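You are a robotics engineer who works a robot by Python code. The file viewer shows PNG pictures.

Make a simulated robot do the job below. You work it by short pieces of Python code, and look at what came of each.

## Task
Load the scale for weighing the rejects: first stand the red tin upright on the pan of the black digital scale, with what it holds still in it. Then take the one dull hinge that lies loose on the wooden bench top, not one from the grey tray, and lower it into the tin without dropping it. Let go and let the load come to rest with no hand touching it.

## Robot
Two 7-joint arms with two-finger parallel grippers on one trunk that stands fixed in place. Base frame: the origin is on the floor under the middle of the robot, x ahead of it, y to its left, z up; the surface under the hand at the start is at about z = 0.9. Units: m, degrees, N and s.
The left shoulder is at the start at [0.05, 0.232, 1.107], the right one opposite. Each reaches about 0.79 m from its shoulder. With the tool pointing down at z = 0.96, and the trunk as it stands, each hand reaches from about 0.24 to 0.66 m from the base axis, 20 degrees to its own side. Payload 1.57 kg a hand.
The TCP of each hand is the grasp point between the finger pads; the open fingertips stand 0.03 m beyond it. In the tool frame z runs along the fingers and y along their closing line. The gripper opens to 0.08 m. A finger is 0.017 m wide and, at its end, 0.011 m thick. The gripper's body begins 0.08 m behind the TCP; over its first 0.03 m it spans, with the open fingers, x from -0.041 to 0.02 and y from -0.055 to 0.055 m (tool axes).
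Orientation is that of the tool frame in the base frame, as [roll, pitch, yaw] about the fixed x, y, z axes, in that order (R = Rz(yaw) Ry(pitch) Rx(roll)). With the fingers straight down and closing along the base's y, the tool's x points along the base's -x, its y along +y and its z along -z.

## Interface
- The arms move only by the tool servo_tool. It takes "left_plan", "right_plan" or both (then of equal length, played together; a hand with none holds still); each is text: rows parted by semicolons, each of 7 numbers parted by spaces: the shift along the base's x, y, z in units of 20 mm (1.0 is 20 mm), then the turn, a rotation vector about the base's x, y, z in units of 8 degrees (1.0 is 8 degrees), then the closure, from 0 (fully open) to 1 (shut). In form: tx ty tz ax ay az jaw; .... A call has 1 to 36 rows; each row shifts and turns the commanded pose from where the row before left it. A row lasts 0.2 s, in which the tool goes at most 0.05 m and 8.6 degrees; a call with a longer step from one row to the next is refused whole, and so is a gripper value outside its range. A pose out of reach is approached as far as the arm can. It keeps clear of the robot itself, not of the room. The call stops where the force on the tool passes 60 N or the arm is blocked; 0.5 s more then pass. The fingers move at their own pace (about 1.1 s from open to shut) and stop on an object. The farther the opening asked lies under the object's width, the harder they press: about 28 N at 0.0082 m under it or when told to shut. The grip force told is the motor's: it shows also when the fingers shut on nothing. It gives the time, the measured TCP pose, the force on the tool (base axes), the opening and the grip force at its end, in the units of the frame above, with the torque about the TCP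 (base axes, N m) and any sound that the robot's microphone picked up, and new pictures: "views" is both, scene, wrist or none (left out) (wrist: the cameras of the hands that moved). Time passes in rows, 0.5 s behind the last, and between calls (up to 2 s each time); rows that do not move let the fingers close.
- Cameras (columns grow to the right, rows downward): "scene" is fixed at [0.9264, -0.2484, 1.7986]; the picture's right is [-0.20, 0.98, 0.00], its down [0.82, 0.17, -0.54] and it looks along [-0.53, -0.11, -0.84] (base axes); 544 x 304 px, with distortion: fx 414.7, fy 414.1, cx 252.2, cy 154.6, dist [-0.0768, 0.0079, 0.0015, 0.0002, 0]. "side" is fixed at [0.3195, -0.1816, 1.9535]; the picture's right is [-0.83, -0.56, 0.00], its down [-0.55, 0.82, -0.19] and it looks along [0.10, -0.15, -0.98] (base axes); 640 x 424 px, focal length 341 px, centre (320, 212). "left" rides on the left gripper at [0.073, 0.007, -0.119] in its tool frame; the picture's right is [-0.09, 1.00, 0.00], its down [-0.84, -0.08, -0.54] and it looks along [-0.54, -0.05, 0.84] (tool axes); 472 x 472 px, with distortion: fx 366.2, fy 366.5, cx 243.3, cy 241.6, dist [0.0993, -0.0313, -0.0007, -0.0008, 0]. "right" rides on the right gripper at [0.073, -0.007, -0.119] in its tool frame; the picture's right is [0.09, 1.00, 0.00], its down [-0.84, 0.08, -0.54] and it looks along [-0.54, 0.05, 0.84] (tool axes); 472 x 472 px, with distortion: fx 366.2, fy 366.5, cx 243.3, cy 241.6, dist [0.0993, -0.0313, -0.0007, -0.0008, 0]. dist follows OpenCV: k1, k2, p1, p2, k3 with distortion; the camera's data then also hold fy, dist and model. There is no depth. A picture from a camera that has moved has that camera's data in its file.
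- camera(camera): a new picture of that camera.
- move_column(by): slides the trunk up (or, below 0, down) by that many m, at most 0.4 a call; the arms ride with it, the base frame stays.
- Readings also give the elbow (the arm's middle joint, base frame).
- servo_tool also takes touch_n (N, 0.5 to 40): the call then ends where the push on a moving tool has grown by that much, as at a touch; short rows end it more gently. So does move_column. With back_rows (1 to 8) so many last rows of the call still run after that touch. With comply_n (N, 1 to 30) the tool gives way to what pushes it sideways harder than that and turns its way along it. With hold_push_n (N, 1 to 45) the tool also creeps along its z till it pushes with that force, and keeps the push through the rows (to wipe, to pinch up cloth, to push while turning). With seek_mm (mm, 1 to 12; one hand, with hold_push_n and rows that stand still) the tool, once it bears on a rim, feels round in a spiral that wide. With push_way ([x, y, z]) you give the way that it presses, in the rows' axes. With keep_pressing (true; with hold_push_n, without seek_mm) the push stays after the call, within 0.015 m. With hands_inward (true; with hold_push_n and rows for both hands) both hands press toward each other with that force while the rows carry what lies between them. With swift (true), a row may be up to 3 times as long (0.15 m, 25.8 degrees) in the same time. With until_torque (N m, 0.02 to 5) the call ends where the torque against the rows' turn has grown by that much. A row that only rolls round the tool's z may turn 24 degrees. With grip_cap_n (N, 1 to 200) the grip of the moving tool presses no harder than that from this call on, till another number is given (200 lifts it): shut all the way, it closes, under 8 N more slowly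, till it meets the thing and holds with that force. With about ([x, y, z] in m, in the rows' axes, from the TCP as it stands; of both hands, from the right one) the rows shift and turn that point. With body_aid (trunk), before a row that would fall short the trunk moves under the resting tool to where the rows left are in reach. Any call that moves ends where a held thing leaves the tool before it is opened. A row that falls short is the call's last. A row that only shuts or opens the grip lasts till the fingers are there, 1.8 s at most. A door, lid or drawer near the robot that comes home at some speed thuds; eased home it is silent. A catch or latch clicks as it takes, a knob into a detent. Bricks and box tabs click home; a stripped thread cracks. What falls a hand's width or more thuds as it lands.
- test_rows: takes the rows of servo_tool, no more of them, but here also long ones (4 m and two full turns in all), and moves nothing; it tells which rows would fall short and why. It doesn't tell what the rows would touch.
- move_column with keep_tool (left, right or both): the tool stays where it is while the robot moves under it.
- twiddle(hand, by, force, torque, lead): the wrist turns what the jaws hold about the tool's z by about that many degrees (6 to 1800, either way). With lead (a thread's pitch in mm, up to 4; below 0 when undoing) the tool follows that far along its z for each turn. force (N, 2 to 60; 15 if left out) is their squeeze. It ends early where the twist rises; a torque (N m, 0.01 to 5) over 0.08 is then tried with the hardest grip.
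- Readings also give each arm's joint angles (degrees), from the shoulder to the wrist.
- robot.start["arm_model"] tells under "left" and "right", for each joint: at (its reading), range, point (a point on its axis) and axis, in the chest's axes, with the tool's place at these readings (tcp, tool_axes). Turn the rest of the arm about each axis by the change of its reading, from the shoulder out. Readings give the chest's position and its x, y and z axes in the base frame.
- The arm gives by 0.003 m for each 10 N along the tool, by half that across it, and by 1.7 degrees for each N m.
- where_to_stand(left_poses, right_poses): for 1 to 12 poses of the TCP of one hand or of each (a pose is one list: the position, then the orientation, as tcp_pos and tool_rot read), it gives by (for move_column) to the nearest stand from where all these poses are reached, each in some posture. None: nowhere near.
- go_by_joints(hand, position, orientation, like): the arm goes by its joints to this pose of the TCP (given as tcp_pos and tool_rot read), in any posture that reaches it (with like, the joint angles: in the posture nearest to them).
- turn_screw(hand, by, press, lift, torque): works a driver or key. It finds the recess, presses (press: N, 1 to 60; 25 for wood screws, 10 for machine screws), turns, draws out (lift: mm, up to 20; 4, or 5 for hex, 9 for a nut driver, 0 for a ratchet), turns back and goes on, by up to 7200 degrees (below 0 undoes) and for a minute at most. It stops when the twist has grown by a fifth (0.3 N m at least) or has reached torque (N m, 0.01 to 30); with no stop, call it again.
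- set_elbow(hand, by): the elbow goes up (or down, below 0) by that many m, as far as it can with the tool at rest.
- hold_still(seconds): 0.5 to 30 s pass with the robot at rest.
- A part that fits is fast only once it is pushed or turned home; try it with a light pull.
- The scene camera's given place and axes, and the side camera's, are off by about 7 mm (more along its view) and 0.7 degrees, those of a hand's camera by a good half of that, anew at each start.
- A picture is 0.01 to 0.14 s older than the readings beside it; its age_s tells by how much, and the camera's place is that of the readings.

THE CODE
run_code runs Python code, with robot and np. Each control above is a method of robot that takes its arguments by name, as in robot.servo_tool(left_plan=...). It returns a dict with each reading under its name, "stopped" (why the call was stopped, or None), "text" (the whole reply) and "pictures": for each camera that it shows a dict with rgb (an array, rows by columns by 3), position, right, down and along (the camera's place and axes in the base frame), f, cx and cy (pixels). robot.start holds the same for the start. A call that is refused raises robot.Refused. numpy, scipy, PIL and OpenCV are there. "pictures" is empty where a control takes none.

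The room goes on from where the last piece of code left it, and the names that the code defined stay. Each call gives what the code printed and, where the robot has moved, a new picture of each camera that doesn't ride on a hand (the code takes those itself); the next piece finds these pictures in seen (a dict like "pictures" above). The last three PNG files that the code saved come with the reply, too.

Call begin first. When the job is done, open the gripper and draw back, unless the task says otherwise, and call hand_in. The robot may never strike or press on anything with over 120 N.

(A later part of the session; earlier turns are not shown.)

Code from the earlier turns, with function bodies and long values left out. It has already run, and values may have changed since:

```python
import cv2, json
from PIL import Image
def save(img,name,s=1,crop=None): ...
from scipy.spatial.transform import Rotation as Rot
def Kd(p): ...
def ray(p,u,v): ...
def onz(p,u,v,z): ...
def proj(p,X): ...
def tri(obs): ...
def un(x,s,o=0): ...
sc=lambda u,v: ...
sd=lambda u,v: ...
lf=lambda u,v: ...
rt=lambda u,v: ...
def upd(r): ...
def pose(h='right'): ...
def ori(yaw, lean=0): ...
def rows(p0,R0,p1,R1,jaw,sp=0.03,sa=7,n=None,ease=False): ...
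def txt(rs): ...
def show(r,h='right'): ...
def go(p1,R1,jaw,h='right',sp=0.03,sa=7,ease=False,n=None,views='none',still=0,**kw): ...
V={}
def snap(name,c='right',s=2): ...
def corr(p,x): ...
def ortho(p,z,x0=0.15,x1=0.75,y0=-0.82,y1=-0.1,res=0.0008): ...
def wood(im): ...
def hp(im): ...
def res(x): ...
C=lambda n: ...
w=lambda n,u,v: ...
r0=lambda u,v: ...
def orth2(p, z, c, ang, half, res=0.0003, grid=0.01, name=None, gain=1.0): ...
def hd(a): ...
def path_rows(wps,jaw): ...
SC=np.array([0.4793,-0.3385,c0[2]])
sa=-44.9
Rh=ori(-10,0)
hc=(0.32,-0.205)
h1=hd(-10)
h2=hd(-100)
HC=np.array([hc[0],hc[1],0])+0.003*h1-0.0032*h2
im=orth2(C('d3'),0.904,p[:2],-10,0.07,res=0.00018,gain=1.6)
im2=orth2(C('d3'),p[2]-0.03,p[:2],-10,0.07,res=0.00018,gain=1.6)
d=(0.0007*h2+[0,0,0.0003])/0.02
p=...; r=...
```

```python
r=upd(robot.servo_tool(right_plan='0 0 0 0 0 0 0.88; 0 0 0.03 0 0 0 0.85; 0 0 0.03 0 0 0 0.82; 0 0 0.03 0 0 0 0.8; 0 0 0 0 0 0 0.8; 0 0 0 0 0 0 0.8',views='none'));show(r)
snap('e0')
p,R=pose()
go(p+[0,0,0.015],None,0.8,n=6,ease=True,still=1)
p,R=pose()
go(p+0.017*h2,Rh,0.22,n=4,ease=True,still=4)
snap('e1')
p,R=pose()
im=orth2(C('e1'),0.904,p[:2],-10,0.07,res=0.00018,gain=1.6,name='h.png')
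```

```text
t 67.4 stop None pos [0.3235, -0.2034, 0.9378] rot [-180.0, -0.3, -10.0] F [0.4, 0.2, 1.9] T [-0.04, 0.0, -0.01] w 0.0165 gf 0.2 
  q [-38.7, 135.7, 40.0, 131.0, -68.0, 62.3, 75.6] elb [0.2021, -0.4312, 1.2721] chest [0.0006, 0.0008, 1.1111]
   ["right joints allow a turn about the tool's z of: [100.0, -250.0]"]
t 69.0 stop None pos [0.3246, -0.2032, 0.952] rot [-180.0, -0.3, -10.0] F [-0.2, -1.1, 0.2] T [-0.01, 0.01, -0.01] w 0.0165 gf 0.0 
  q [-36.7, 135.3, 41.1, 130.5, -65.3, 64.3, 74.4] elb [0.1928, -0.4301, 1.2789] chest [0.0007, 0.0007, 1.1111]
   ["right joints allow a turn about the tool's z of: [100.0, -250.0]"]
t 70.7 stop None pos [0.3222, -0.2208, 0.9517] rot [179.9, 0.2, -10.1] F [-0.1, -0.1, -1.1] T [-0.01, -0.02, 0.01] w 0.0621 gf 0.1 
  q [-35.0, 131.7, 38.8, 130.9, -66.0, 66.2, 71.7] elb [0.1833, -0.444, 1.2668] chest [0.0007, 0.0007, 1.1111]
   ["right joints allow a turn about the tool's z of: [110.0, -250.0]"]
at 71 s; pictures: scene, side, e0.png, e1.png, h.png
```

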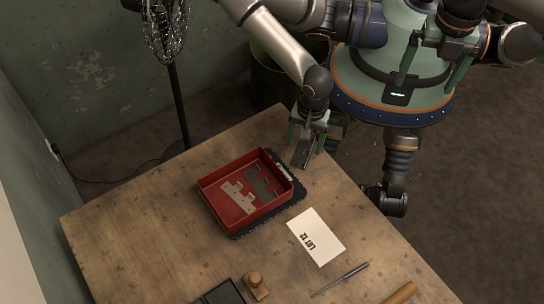

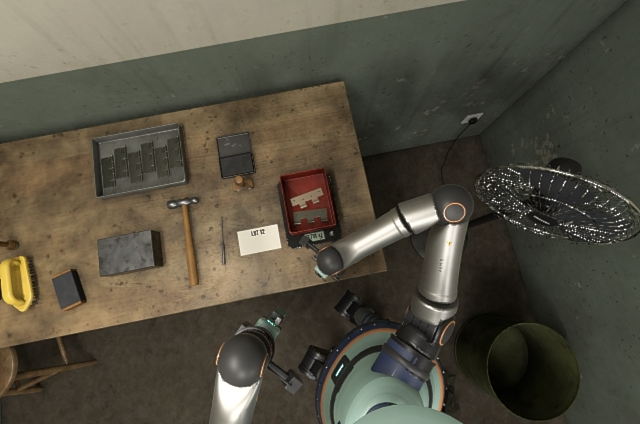

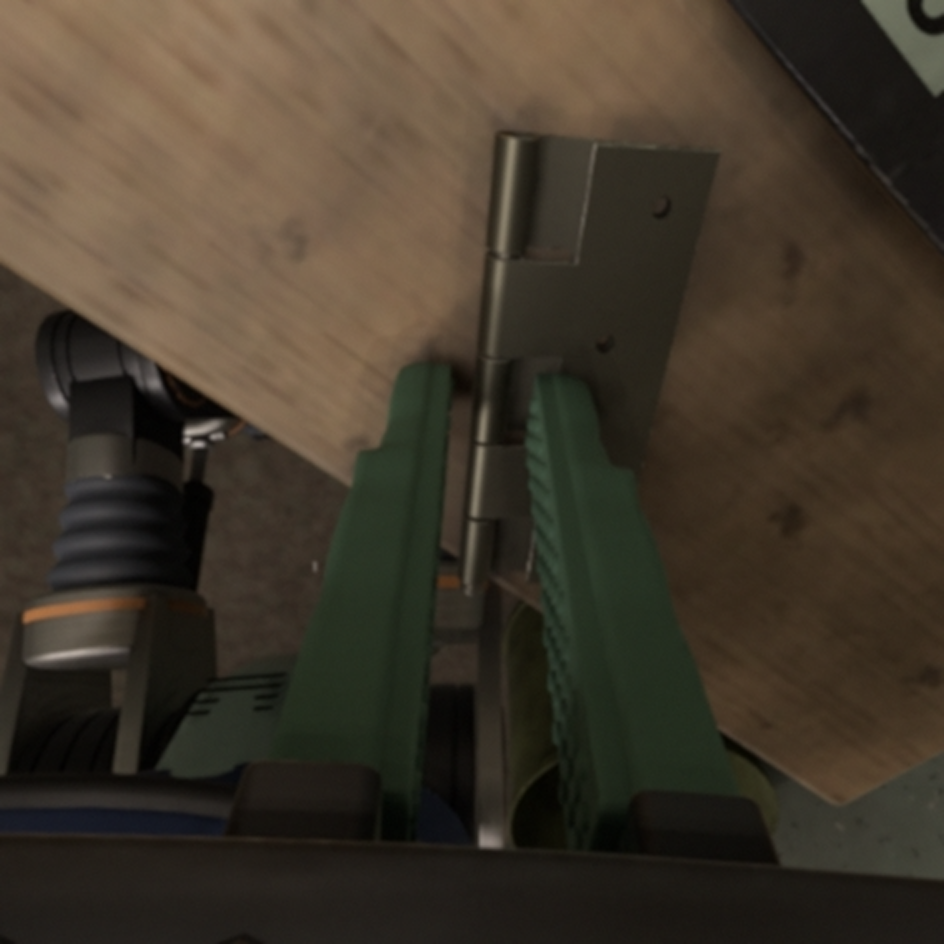

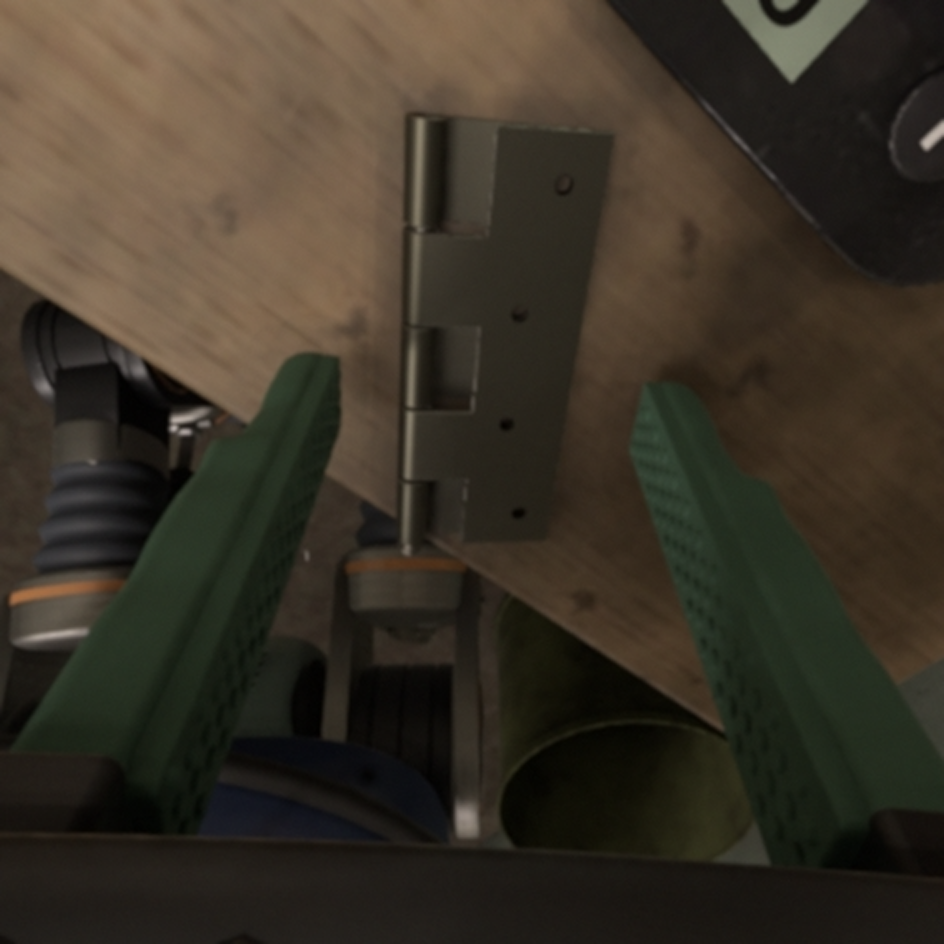

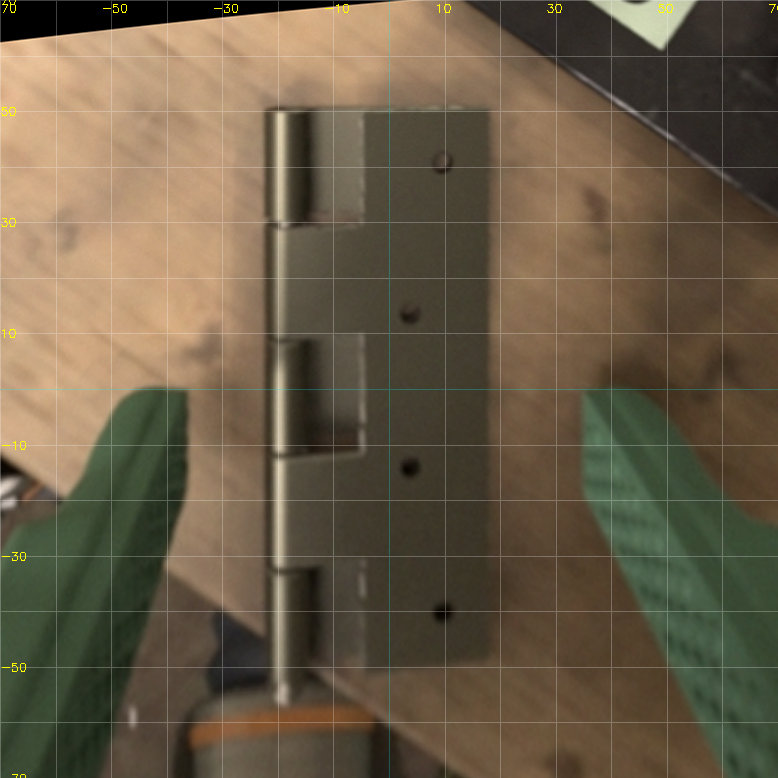

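```python
p,R=pose()
Rh2=Rot.from_rotvec(np.radians(1.2)*h1)*Rh
t=p+0.0003*h1-0.0012*h2;t[2]=0.937
go(t,Rh2,0.36,n=6,touch_n=3,still=2)
p,R=pose()
r=go(p+[0,0,-0.012],None,0.36,n=12,touch_n=3)
for i in range(5):
    r=upd(robot.servo_tool(right_plan='0 0 -0.02 0 0 0 0.36; 0 0 0 0 0 0 0.36; 0 0 0 0 0 0 0.36; 0 0 0 0 0 0 0.36; 0 0 0 0 0 0 0.36',views='none'))
    print(r['right_tcp_pos'],r['right_tool_rot'],r['right_contact_force'],r['right_wrist_torque'])
    if r['right_contact_force'][2]>3: break
snap('e2')
```

```text
t 72.5 stop None pos [0.3212, -0.2184, 0.936] rot [-178.5, 0.2, -10.2] F [-0.4, 0.1, -0.2] T [-0.02, -0.02, -0.01] w 0.051 gf 0.2 
  q [-36.9, 131.3, 37.5, 131.7, -68.5, 63.0, 72.4] elb [0.1841, -0.4444, 1.2647] chest [0.0007, 0.0007, 1.1111]
   ["right joints allow a turn about the tool's z of: [110.0, -250.0]"]
t 74.7 stop stopped in row 8 (right hand): the force on the tool changed by as much as was asked; the commanded pose now lies on the row's line, as far along as the tool got pos [0.3217, -0.2185, 0.931] rot [-178.5, 0.2, -10.2] F [0.0, 0.3, 1.0] T [-0.04, -0.01, 0.02] w 0.051 gf 0.1 
  q [-37.6, 131.6, 36.9, 131.8, -69.4, 62.1, 72.8] elb [0.185, -0.4419, 1.2605] chest [0.0007, 0.0007, 1.1111]
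   ["right joints allow a turn about the tool's z of: [110.0, -250.0]", "stopped in row 8 (right hand): the force on the tool changed by as much as was asked; the commanded pose now lies on the row's line, as far along as the tool got"]
[0.3217, -0.2184, 0.9309] [-178.6, 0.1, -10.3] [0.5, 0.2, 2.4] [-0.09, -0.02, 0.0]
[0.3217, -0.2184, 0.9309] [-178.6, 0.1, -10.2] [-0.1, 0.6, 1.6] [-0.13, 0.01, -0.01]
[0.3218, -0.2183, 0.9307] [-178.9, 0.3, -10.2] [-2.9, -0.7, 5.2] [-0.21, 0.04, -0.05]
at 78 s; pictures: scene, side, e2.png
```

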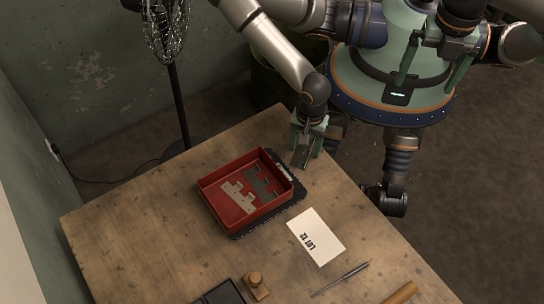

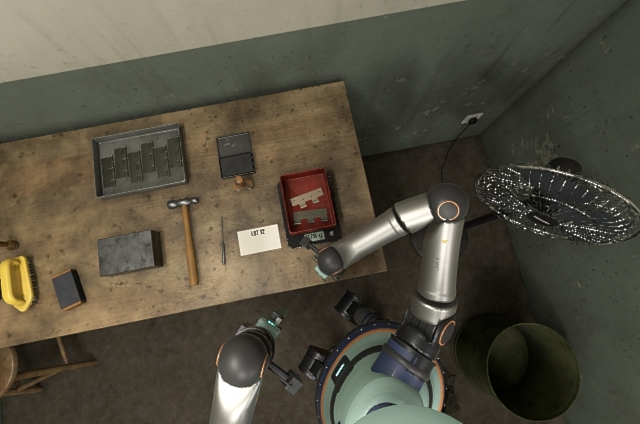

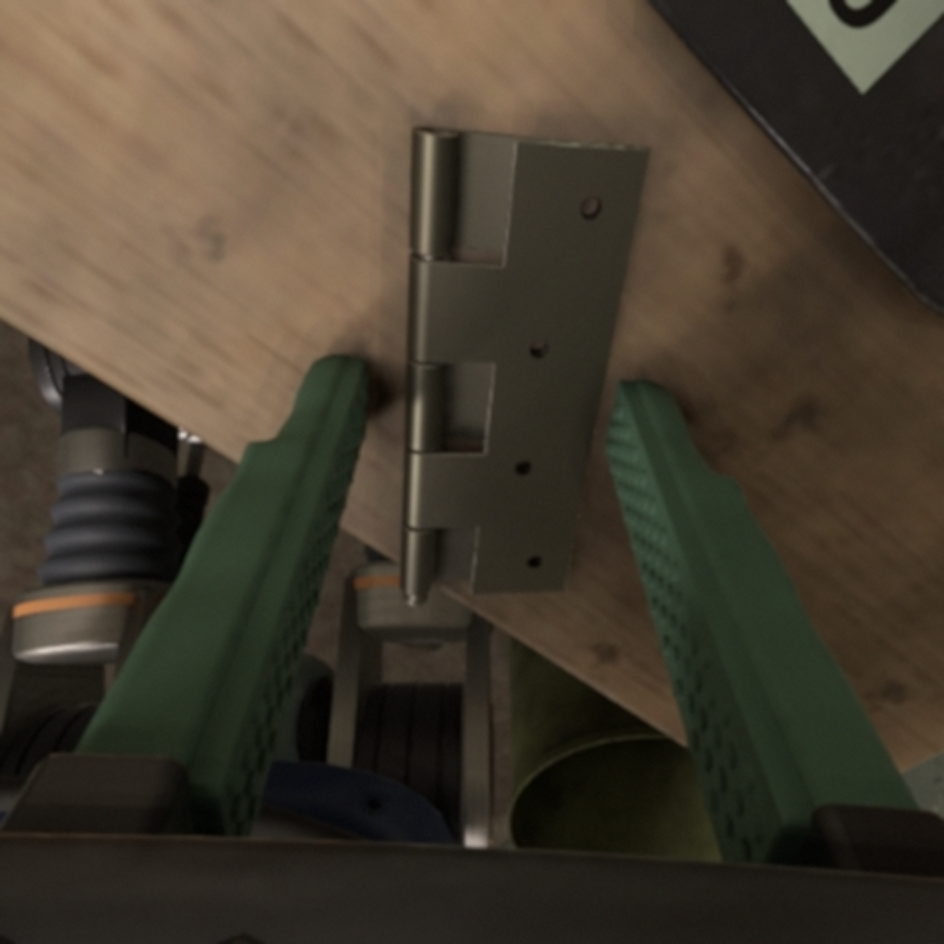

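```python
r=upd(robot.servo_tool(right_plan=txt([[0]*6+[j] for j in(0.42,0.46,0.5,0.55,0.6,0.62,0.62,0.62,0.62,0.62)]),grip_cap_n=9,views='none'));show(r)
r=upd(robot.hold_still(seconds=1));show(r)
snap('e3')
if 0.037<r['right_grip_width']<0.045:
    p,R=pose();Hgrip=(p.copy(),R)
    r=upd(robot.servo_tool(right_plan=txt([[0,0,0.025,0,0,0,0.62]]*14+[[0]*6+[0.62]]*3),views='none'));show(r)
    r=upd(robot.hold_still(seconds=1));show(r)
    snap('e4')
```

```text
t 80.8 stop None pos [0.3222, -0.2195, 0.9304] rot [-179.3, -0.2, -10.0] F [-0.8, -3.5, 4.8] T [-0.23, 0.11, 0.03] w 0.041 gf 8.1 
  q [-37.5, 132.1, 36.8, 132.1, -70.0, 62.1, 73.4] elb [0.188, -0.4451, 1.2646] chest [0.0005, 0.0005, 1.1111]
   ["right joints allow a turn about the tool's z of: [110.0, -250.0]"]
t 81.8 stop None pos [0.3223, -0.2194, 0.9304] rot [-179.3, -0.2, -10.0] F [-1.5, -3.2, 4.2] T [-0.25, 0.08, 0.02] w 0.041 gf 8.5 
  q [-37.5, 132.1, 36.8, 132.1, -70.0, 62.1, 73.4] elb [0.188, -0.4451, 1.2646] chest [0.0005, 0.0005, 1.1111]
t 85.3 stop None pos [0.321, -0.2186, 0.9366] rot [-178.7, -0.2, -10.0] F [0.8, 0.7, -1.0] T [0.02, -0.01, 0.01] w 0.041 gf 8.2 
  q [-36.4, 131.5, 37.1, 131.9, -68.6, 62.9, 72.4] elb [0.1847, -0.444, 1.2645] chest [0.0007, 0.0007, 1.1111]
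   ["right joints allow a turn about the tool's z of: [110.0, -250.0]"]
t 86.3 stop None pos [0.3211, -0.2186, 0.9366] rot [-178.7, -0.2, -10.0] F [0.0, -0.6, -1.2] T [0.0, 0.01, -0.04] w 0.041 gf 8.1 
  q [-36.4, 131.5, 37.1, 131.9, -68.6, 62.9, 72.4] elb [0.1847, -0.444, 1.2645] chest [0.0007, 0.0007, 1.1111]
at 86 s; pictures: scene, side, e3.png, e4.png
```

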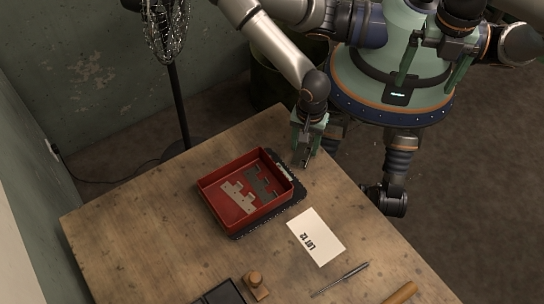

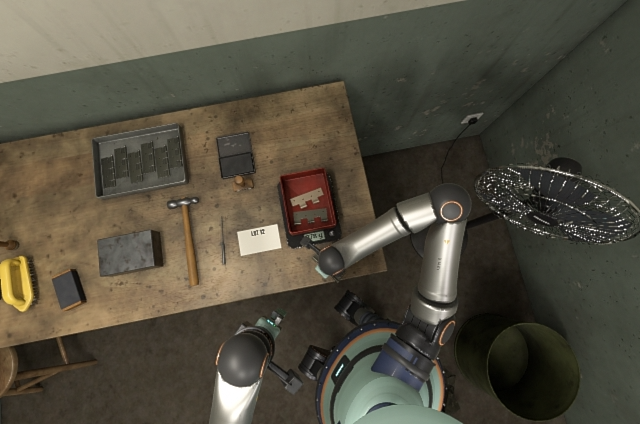

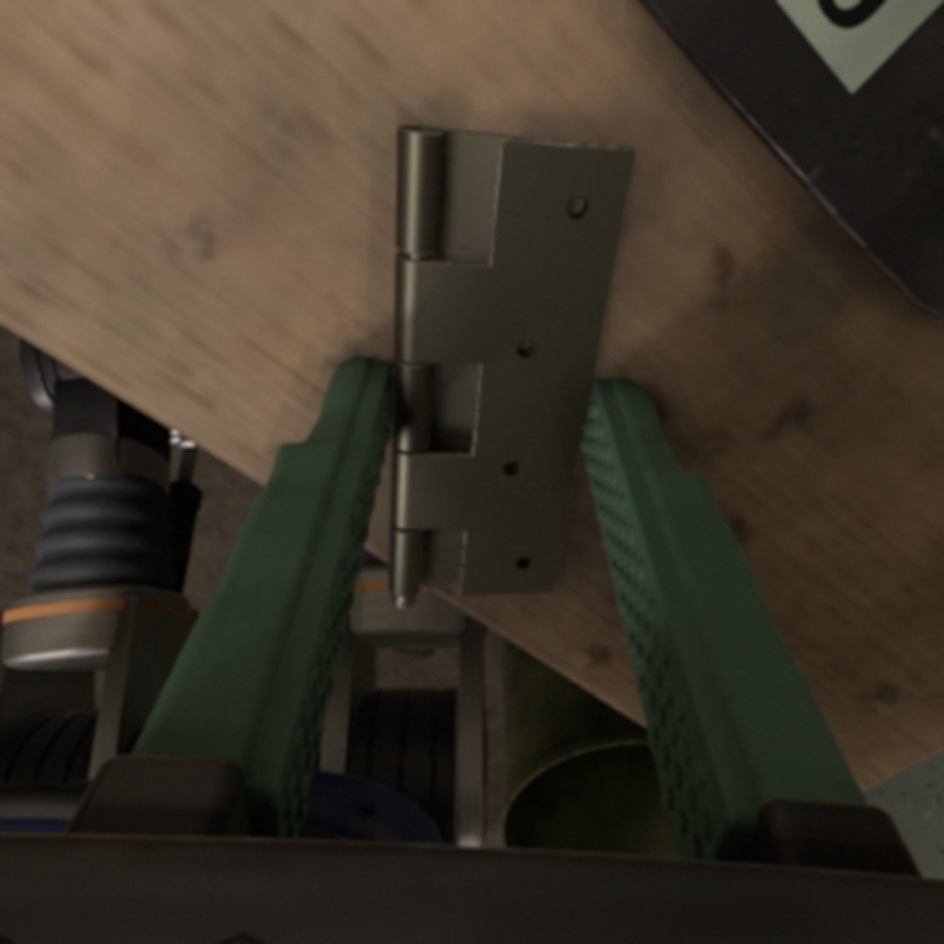

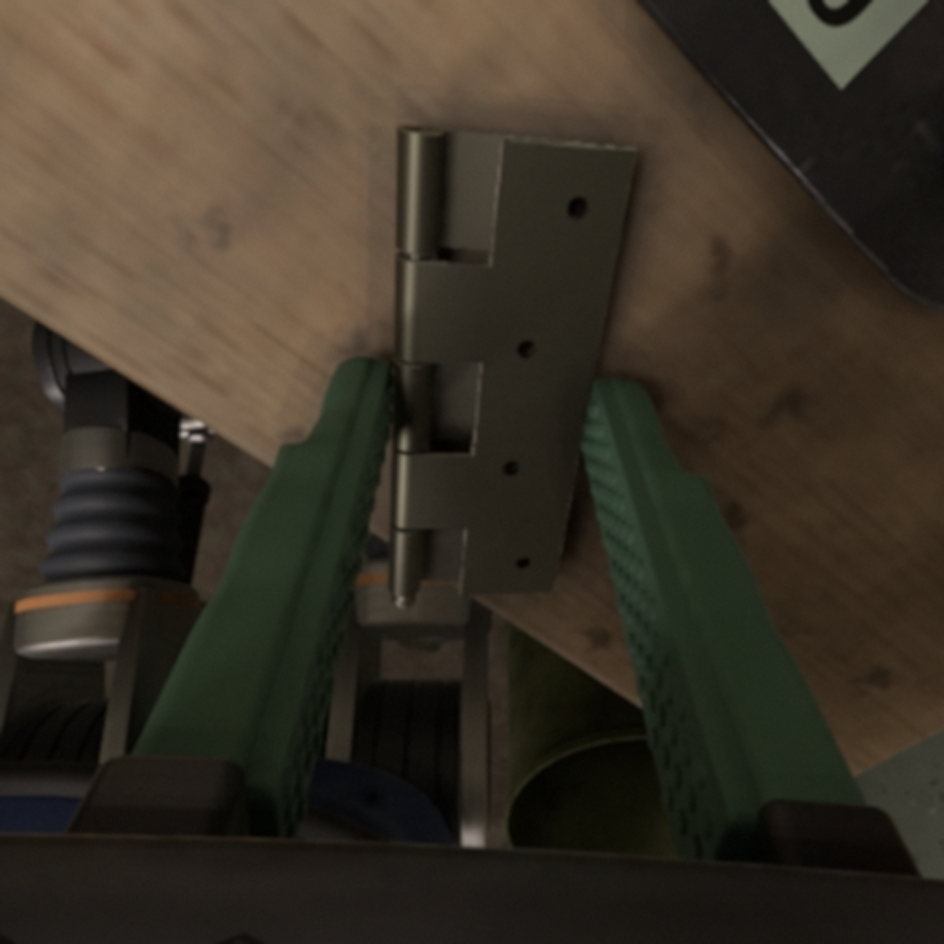

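```python
J=0.62
def holes(n):
    g=cv2.cvtColor(V[n]['rgb'],cv2.COLOR_RGB2GRAY).astype(np.float32);g0=cv2.cvtColor(V['e4']['rgb'],cv2.COLOR_RGB2GRAY).astype(np.float32)
    out=[]
    for (u,v) in[(288,103),(263,174),(255,234),(261,281),(240,130),(228,226)]:
        h=5;s=5
        Rm=cv2.matchTemplate(g[v-h-s:v+h+s+1,u-h-s:u+h+s+1],g0[v-h:v+h+1,u-h:u+h+1],cv2.TM_CCOEFF_NORMED)
        _,mx,_,(a,b)=cv2.minMaxLoc(Rm)
        if 0<a<2*s and 0<b<2*s:
            du=0.5*(Rm[b,a-1]-Rm[b,a+1])/(Rm[b,a-1]-2*Rm[b,a]+Rm[b,a+1]);dv=0.5*(Rm[b-1,a]-Rm[b+1,a])/(Rm[b-1,a]-2*Rm[b,a]+Rm[b+1,a])
        else: du=dv=0
        out.append((round(float(a-s+du),2),round(float(b-s+dv),2),round(mx,2)))
    return out
r=upd(robot.hold_still(seconds=12));show(r)
snap('e5');print(holes('e5'))
if r['right_grip_width']>0.039:
    d=list(-0.004*h1/0.02+0.003*h2/0.02);d2=[-x for x in d]
    rs=[d+[0,0,0,J]]*3+[d2+[0,0,0,J]]*3+[[0,0,0.2,0,0,0,J]]*1+[[0,0,-0.2,0,0,0,J]]*1+[[0]*6+[J]]*3
    r=upd(robot.servo_tool(right_plan=txt(rs),views='none'));show(r)
    snap('e6');print(holes('e6'))
```

```text
t 98.3 stop None pos [0.3211, -0.2186, 0.9365] rot [-178.7, -0.2, -10.0] F [-0.4, 0.0, -0.3] T [0.0, 0.02, -0.02] w 0.041 gf 8.0 
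  q [-36.4, 131.5, 37.1, 131.9, -68.6, 62.9, 72.5] elb [0.1847, -0.444, 1.2645] chest [0.0007, 0.0007, 1.1111]
[(-0.05, -0.04, 0.99), (0.01, -0.03, 1.0), (0.03, -0.02, 0.99), (0.04, 0.04, 0.99), (-0.15, 0.03, 0.99), (-0.45, -0.01, 1.0)]
t 100.6 stop None pos [0.3224, -0.2192, 0.9364] rot [-178.7, -0.2, -10.0] F [-1.0, 0.3, -1.3] T [0.0, -0.02, -0.02] w 0.041 gf 8.1 
  q [-36.4, 131.8, 36.8, 131.5, -68.4, 62.6, 72.1] elb [0.1858, -0.4463, 1.2674] chest [0.0008, 0.0007, 1.1111]
   ["right joints allow a turn about the tool's z of: [110.0, -250.0]"]
[(-0.06, -0.03, 0.99), (0.06, -0.0, 0.99), (0.01, -0.03, 0.99), (0.02, -0.02, 0.99), (-0.26, -0.02, 0.99), (-0.49, -0.0, 1.0)]
at 101 s; pictures: scene, side, e5.png, e6.png
```

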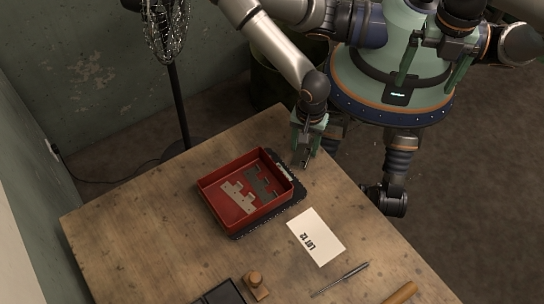

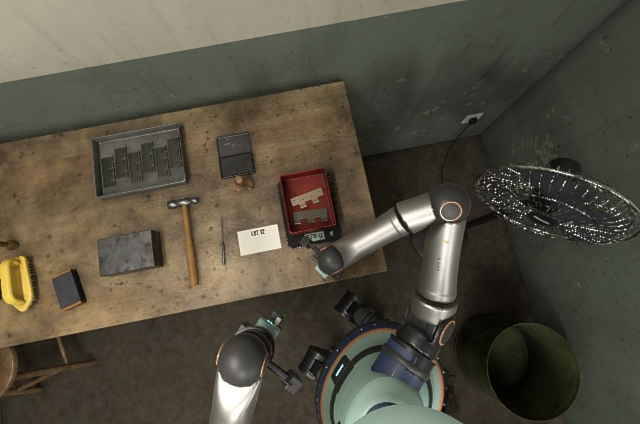

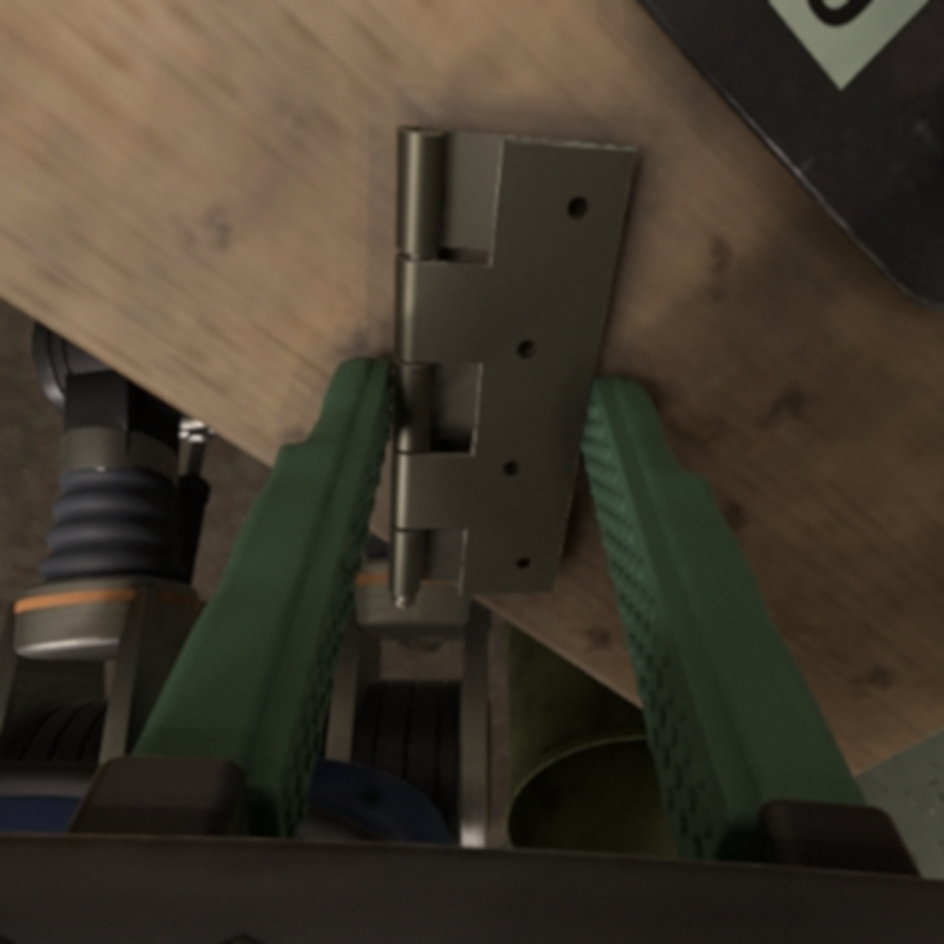

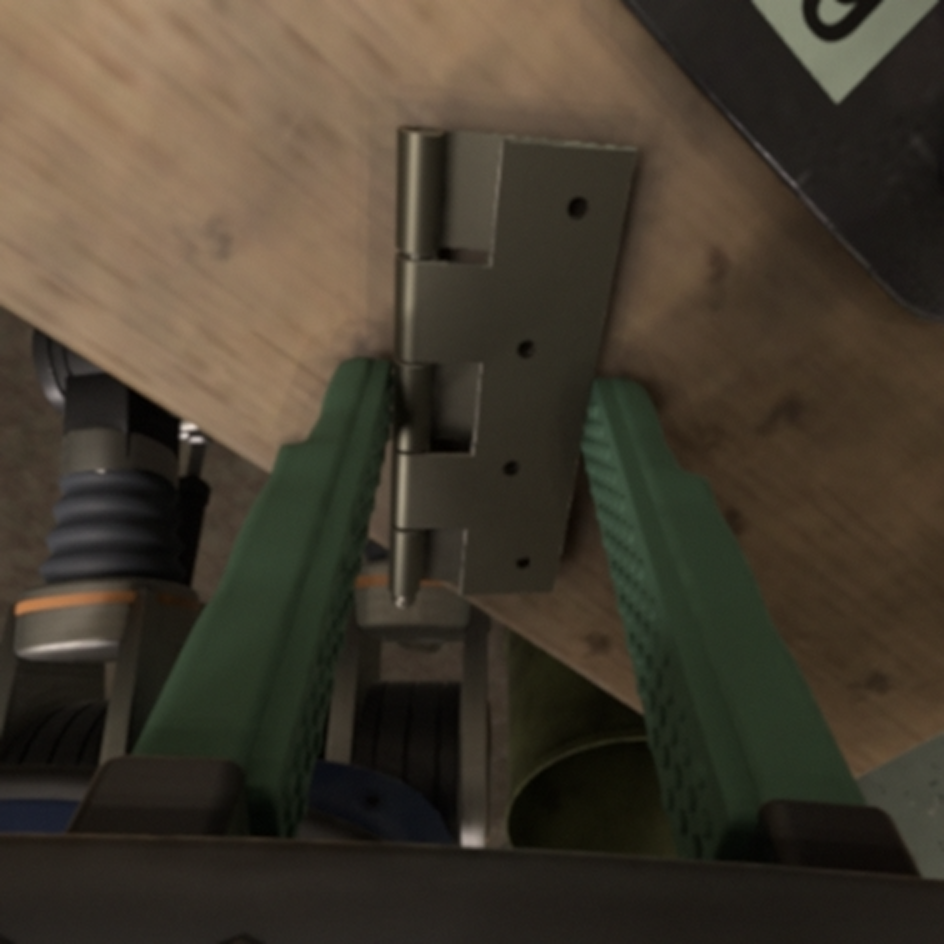

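```python
s1=hd(sa);s2=hd(sa-90)
p,R=pose()
T=np.array([SC[0],SC[1],1.012])+0.030*s1
RT=Rot.from_euler('z',(sa+90)-(-10),degrees=True)*R
pu=np.array([p[0],p[1],1.012])
print(robot.test_rows(right_plan=txt(rows(p,R,pu,R,J)+rows(pu,R,T,RT,J)+rows(T,RT,T-[0,0,0.06],RT,J)))['text'])
r=go(pu,None,J,n=16,ease=True,still=1)
snap('f0');print(holes('f0'))
if r['right_grip_width']>0.039:
    r=go(T,RT,J,n=32,ease=True,still=3)
    snap('f1');print(holes('f1'))
    Image.fromarray(np.hstack([orth2(C(n),z,SC,sa,0.11,res=0.0004,gain=1.4) for n,z in(('c5',0.923),('f1',0.923),('f1',0.966))])).save('s.png')
```

```text
every row is in reach
t 104.1 stop None pos [0.321, -0.2189, 1.0119] rot [-178.7, -0.2, -10.0] F [-0.3, -0.2, -0.6] T [0.03, 0.02, -0.01] w 0.041 gf 7.9 
  q [-27.3, 130.1, 43.2, 127.4, -56.2, 74.8, 67.1] elb [0.1548, -0.4503, 1.2792] chest [0.001, -0.0011, 1.1099]
   ["right joints allow a turn about the tool's z of: [120.0, -250.0]"]
[(3.53, 3.72, 0.6), (0.44, 2.28, 0.73), (0.08, 0.83, 0.91), (0.29, 0.36, 0.95), (-5.0, 5.0, 0.13), (-4.47, 0.13, 0.88)]
t 111.2 stop None pos [0.5009, -0.36, 1.0116] rot [-178.6, 0.0, 44.9] F [-0.3, 0.0, -1.5] T [-0.01, 0.02, -0.01] w 0.041 gf 7.7 
  q [-51.8, 134.5, 47.6, 74.0, -60.5, 86.3, -27.5] elb [0.2312, -0.4276, 1.2319] chest [0.0, -0.0002, 1.1109]
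   ["right joints allow a turn about the tool's z of: [210.0, -140.0]"]
[(0.06, 3.71, 0.56), (0.13, 0.8, 0.85), (-0.26, 0.05, 0.94), (-0.11, -0.05, 0.98), (1.0, -5.0, 0.66), (2.0, -5.0, 0.8)]
at 111 s; pictures: scene, side, f0.png, f1.png, s.png
```

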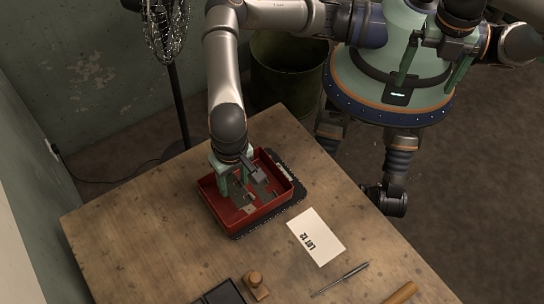

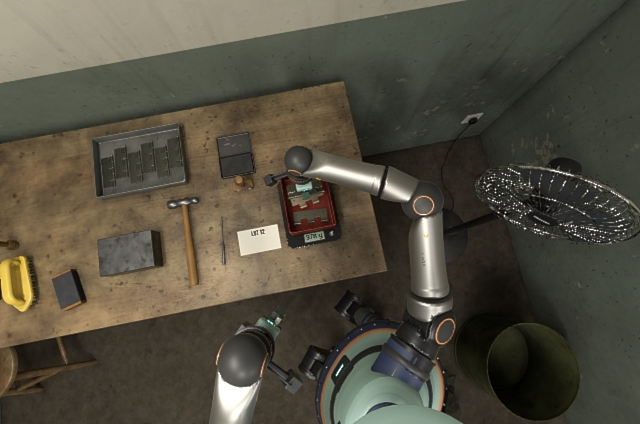

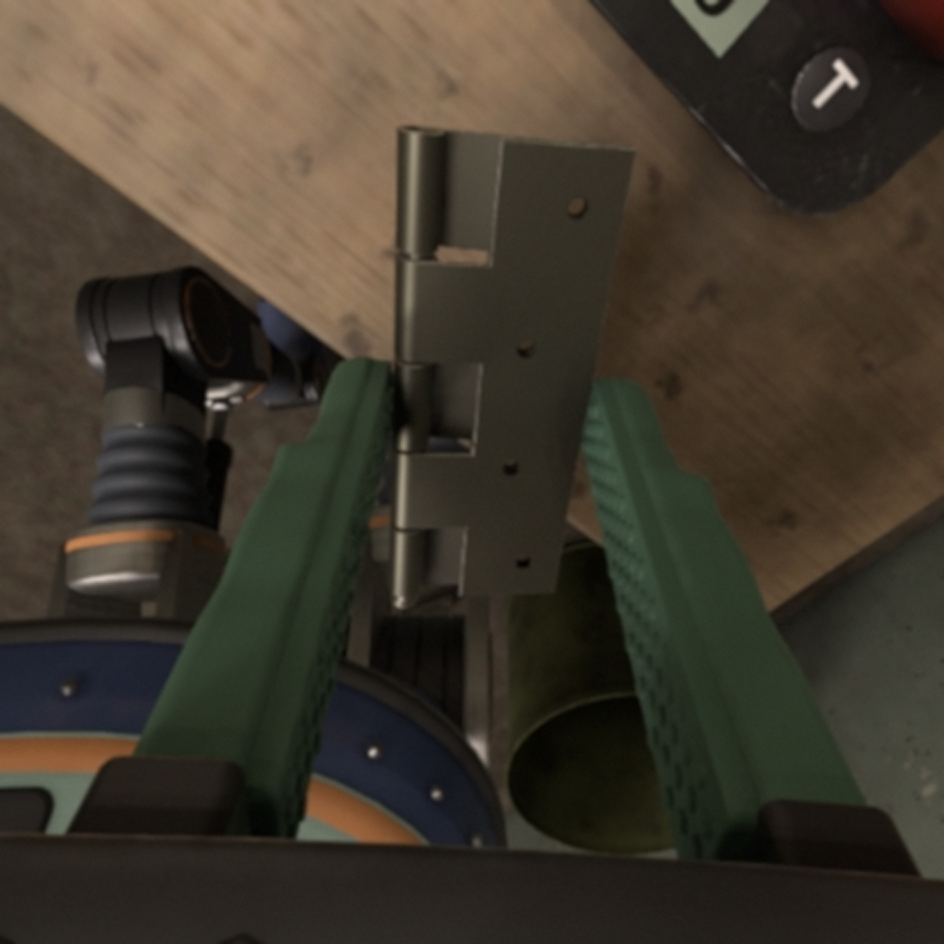

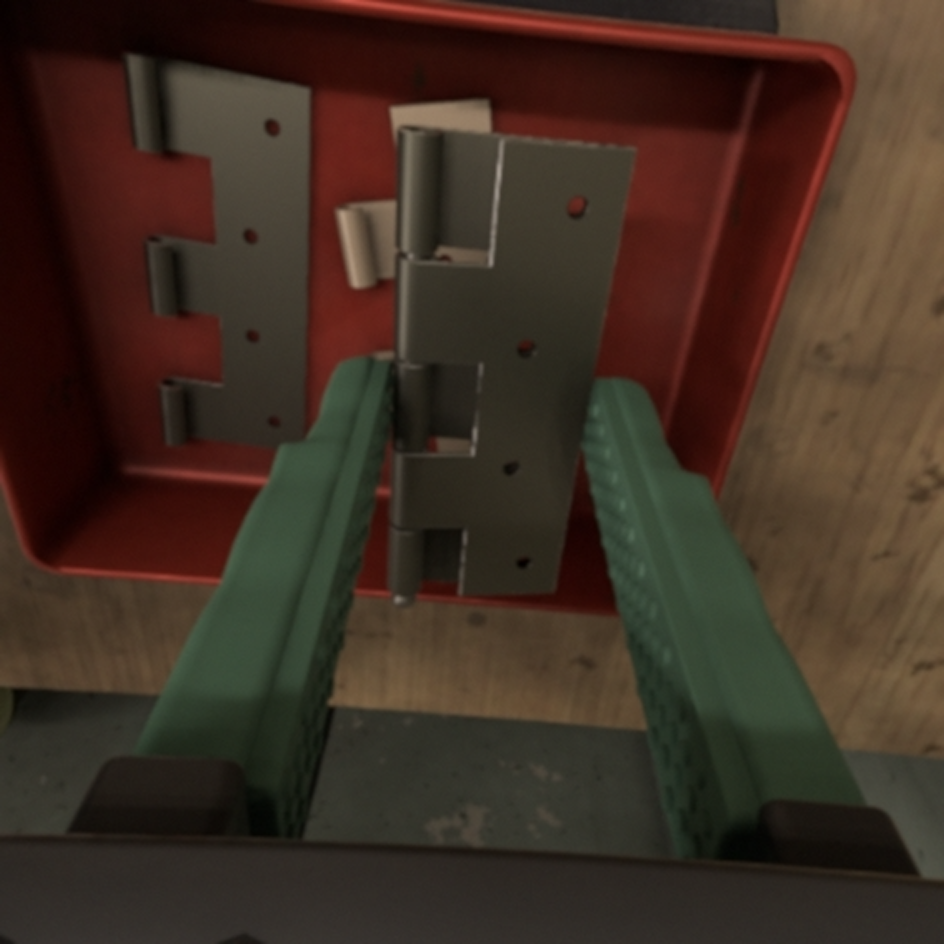

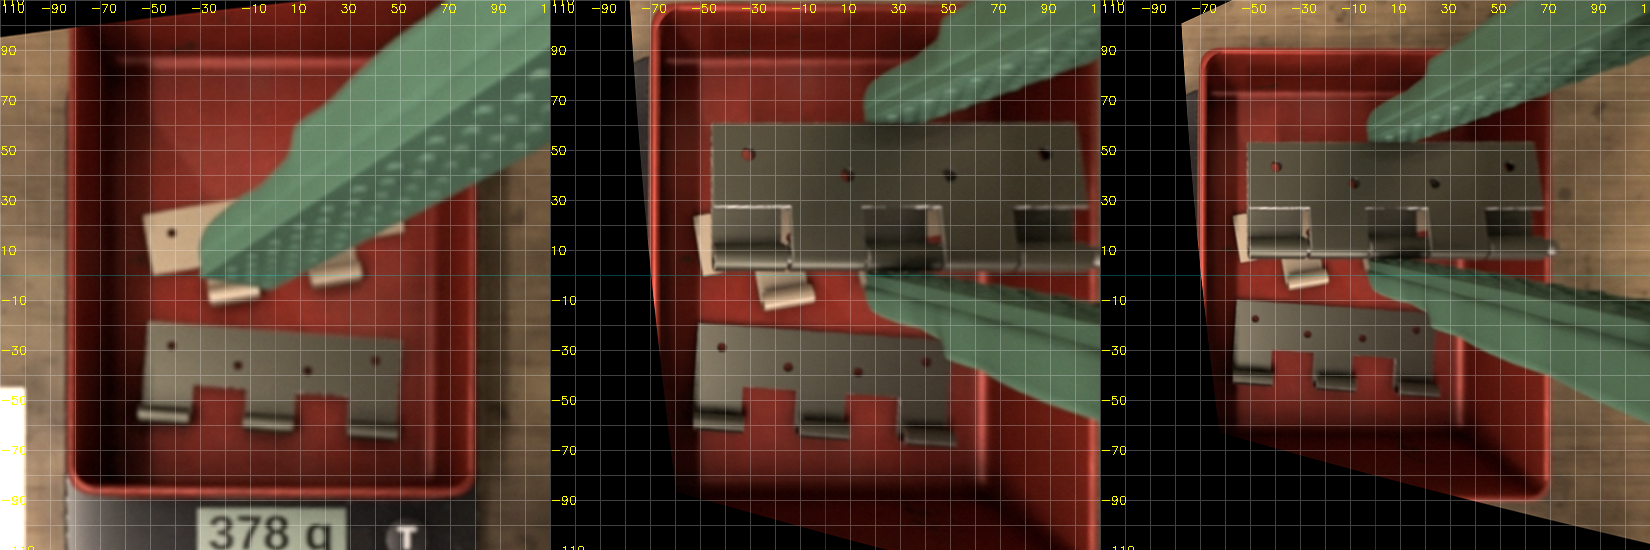

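```python
p,R=pose()
RT2=Rot.from_rotvec(np.radians(1.7)*hd(sa+90))*R
T2=np.array([SC[0],SC[1],1.002])+0.0372*s1-0.002*s2
go(T2,RT2,J,n=7,ease=True,still=2)
T2[2]=0.965
r=go(T2,None,J,n=12,ease=True,touch_n=3,still=2)
snap('f2')
p,R=pose();print((p-SC)@s1,(p-SC)@s2)
Image.fromarray(np.hstack([orth2(C(n),z,SC,sa,0.11,res=0.0003,gain=1.4) for n,z in(('f2',p[2]-0.027),('f2',0.966))])).save('s.png')
```

```text
t 113.1 stop None pos [0.5076, -0.3626, 1.0024] rot [-176.7, 0.1, 45.0] F [-0.5, 0.5, -0.7] T [-0.03, -0.03, 0.02] w 0.041 gf 7.9 
  q [-54.3, 135.3, 47.7, 70.6, -58.9, 86.5, -29.9] elb [0.2383, -0.431, 1.2284] chest [-0.0001, -0.0001, 1.1109]
   ["right joints allow a turn about the tool's z of: [210.0, -140.0]"]
t 116.1 stop None pos [0.5058, -0.3642, 0.9638] rot [-176.7, 0.1, 45.0] F [0.3, -0.1, -0.6] T [0.01, -0.02, 0.0] w 0.041 gf 8.3 
  q [-58.6, 133.4, 48.3, 73.1, -61.6, 82.0, -28.8] elb [0.2388, -0.43, 1.2152] chest [-0.001, 0.0003, 1.1118]
   ["right joints allow a turn about the tool's z of: [210.0, -140.0]"]
0.036911905066142135 -0.0005012627934646737
at 116 s; pictures: scene, side, f2.png, s.png
```

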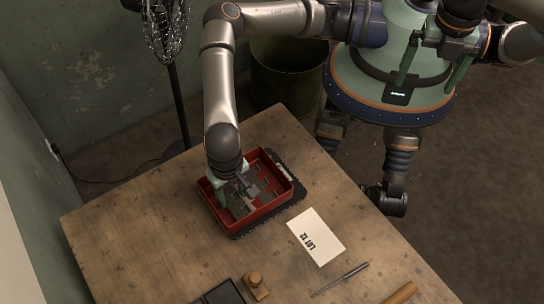

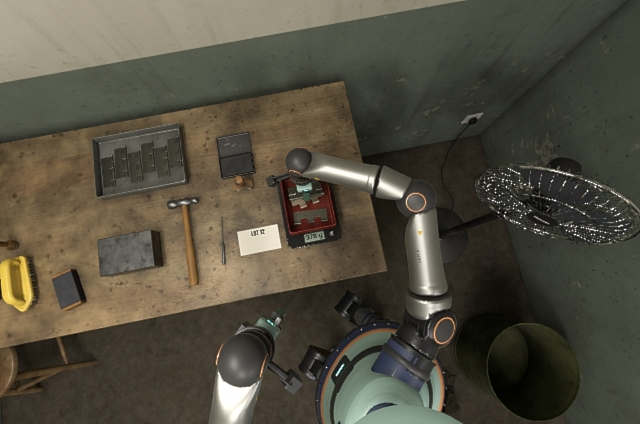

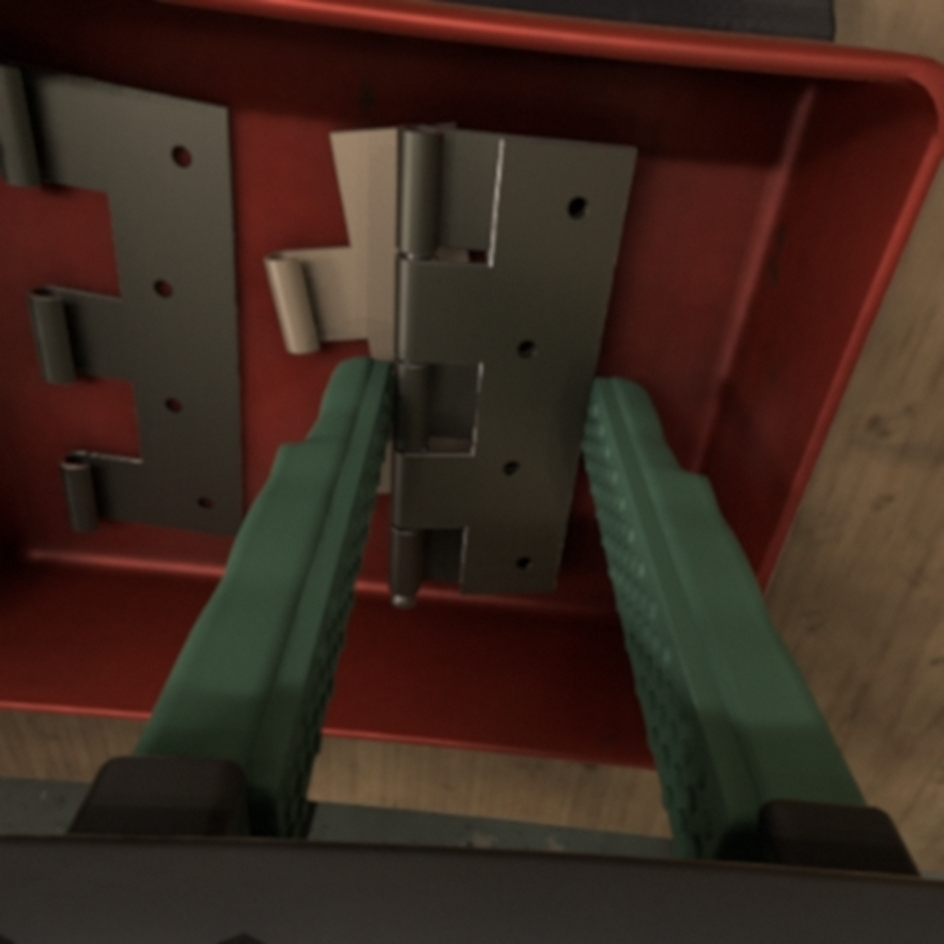

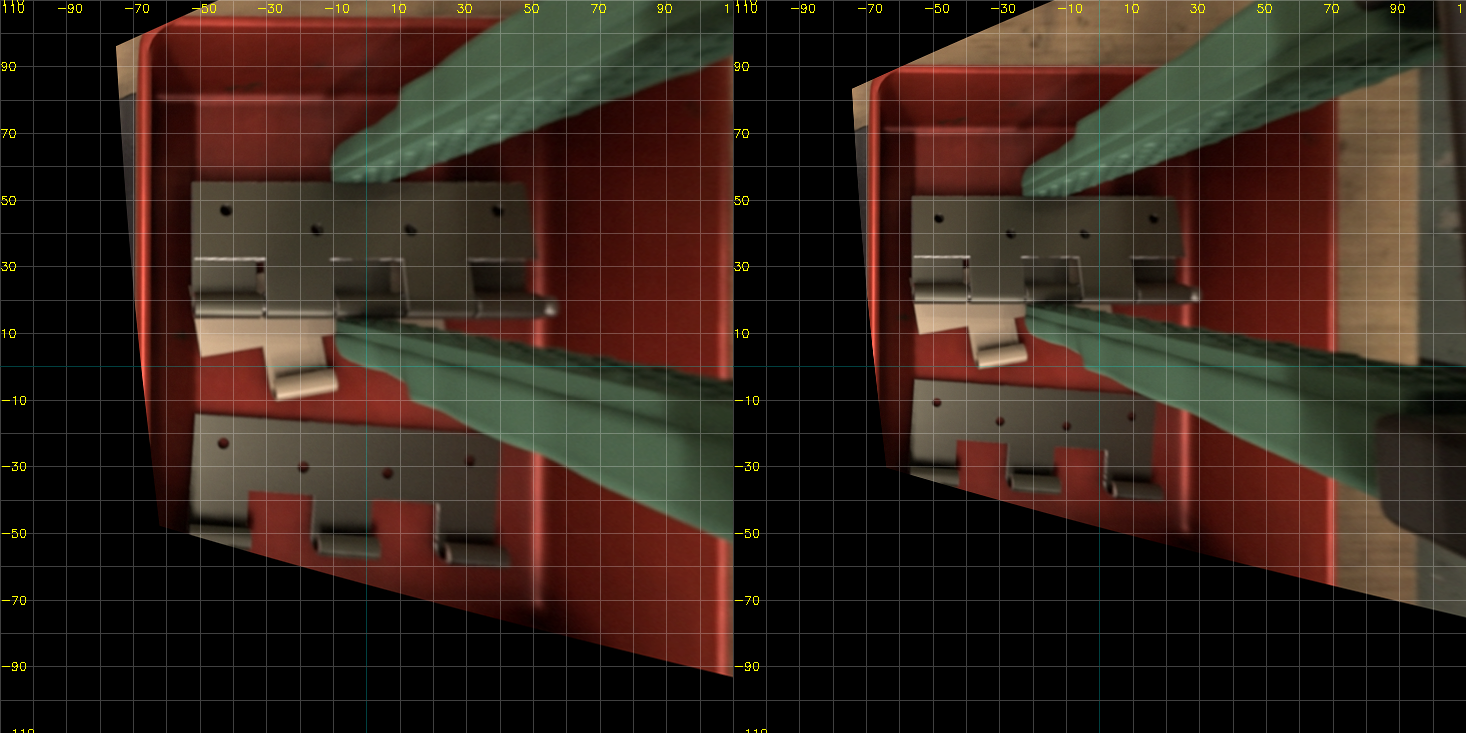

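```python
p,R=pose()
r=go(p+0.001*s1+[0,0,-0.016],None,J,n=20,touch_n=2.2)
r=upd(robot.hold_still(seconds=1.5));show(r)
snap('f3')
q=robot.camera(camera='side')['pictures']['side'];save(q['rgb'],'sd.png',6,(250,150,380,290))
```

```text
t 120.1 stop stopped in row 18 (right hand): the force on the tool changed by as much as was asked; the commanded pose now lies on the row's line, as far along as the tool got pos [0.5063, -0.3628, 0.9537] rot [-176.8, 0.1, 45.0] F [0.3, 0.3, 0.1] T [0.01, -0.03, -0.01] w 0.041 gf 7.8 
  q [-59.3, 133.3, 47.8, 73.7, -61.8, 80.5, -28.6] elb [0.238, -0.4365, 1.2095] chest [-0.0011, 0.0003, 1.1117]
   ["right joints allow a turn about the tool's z of: [210.0, -140.0]", "stopped in row 18 (right hand): the force on the tool changed by as much as was asked; the commanded pose now lies on the row's line, as far along as the tool got"]
t 121.6 stop None pos [0.5063, -0.3628, 0.9537] rot [-176.8, 0.1, 45.0] F [-0.1, 0.3, 0.7] T [-0.01, -0.06, 0.01] w 0.041 gf 7.9 
  q [-59.3, 133.3, 47.8, 73.7, -61.8, 80.5, -28.6] elb [0.238, -0.4365, 1.2095] chest [-0.0011, 0.0003, 1.1118]
at 122 s; pictures: scene, side, f3.png, sd.png
```

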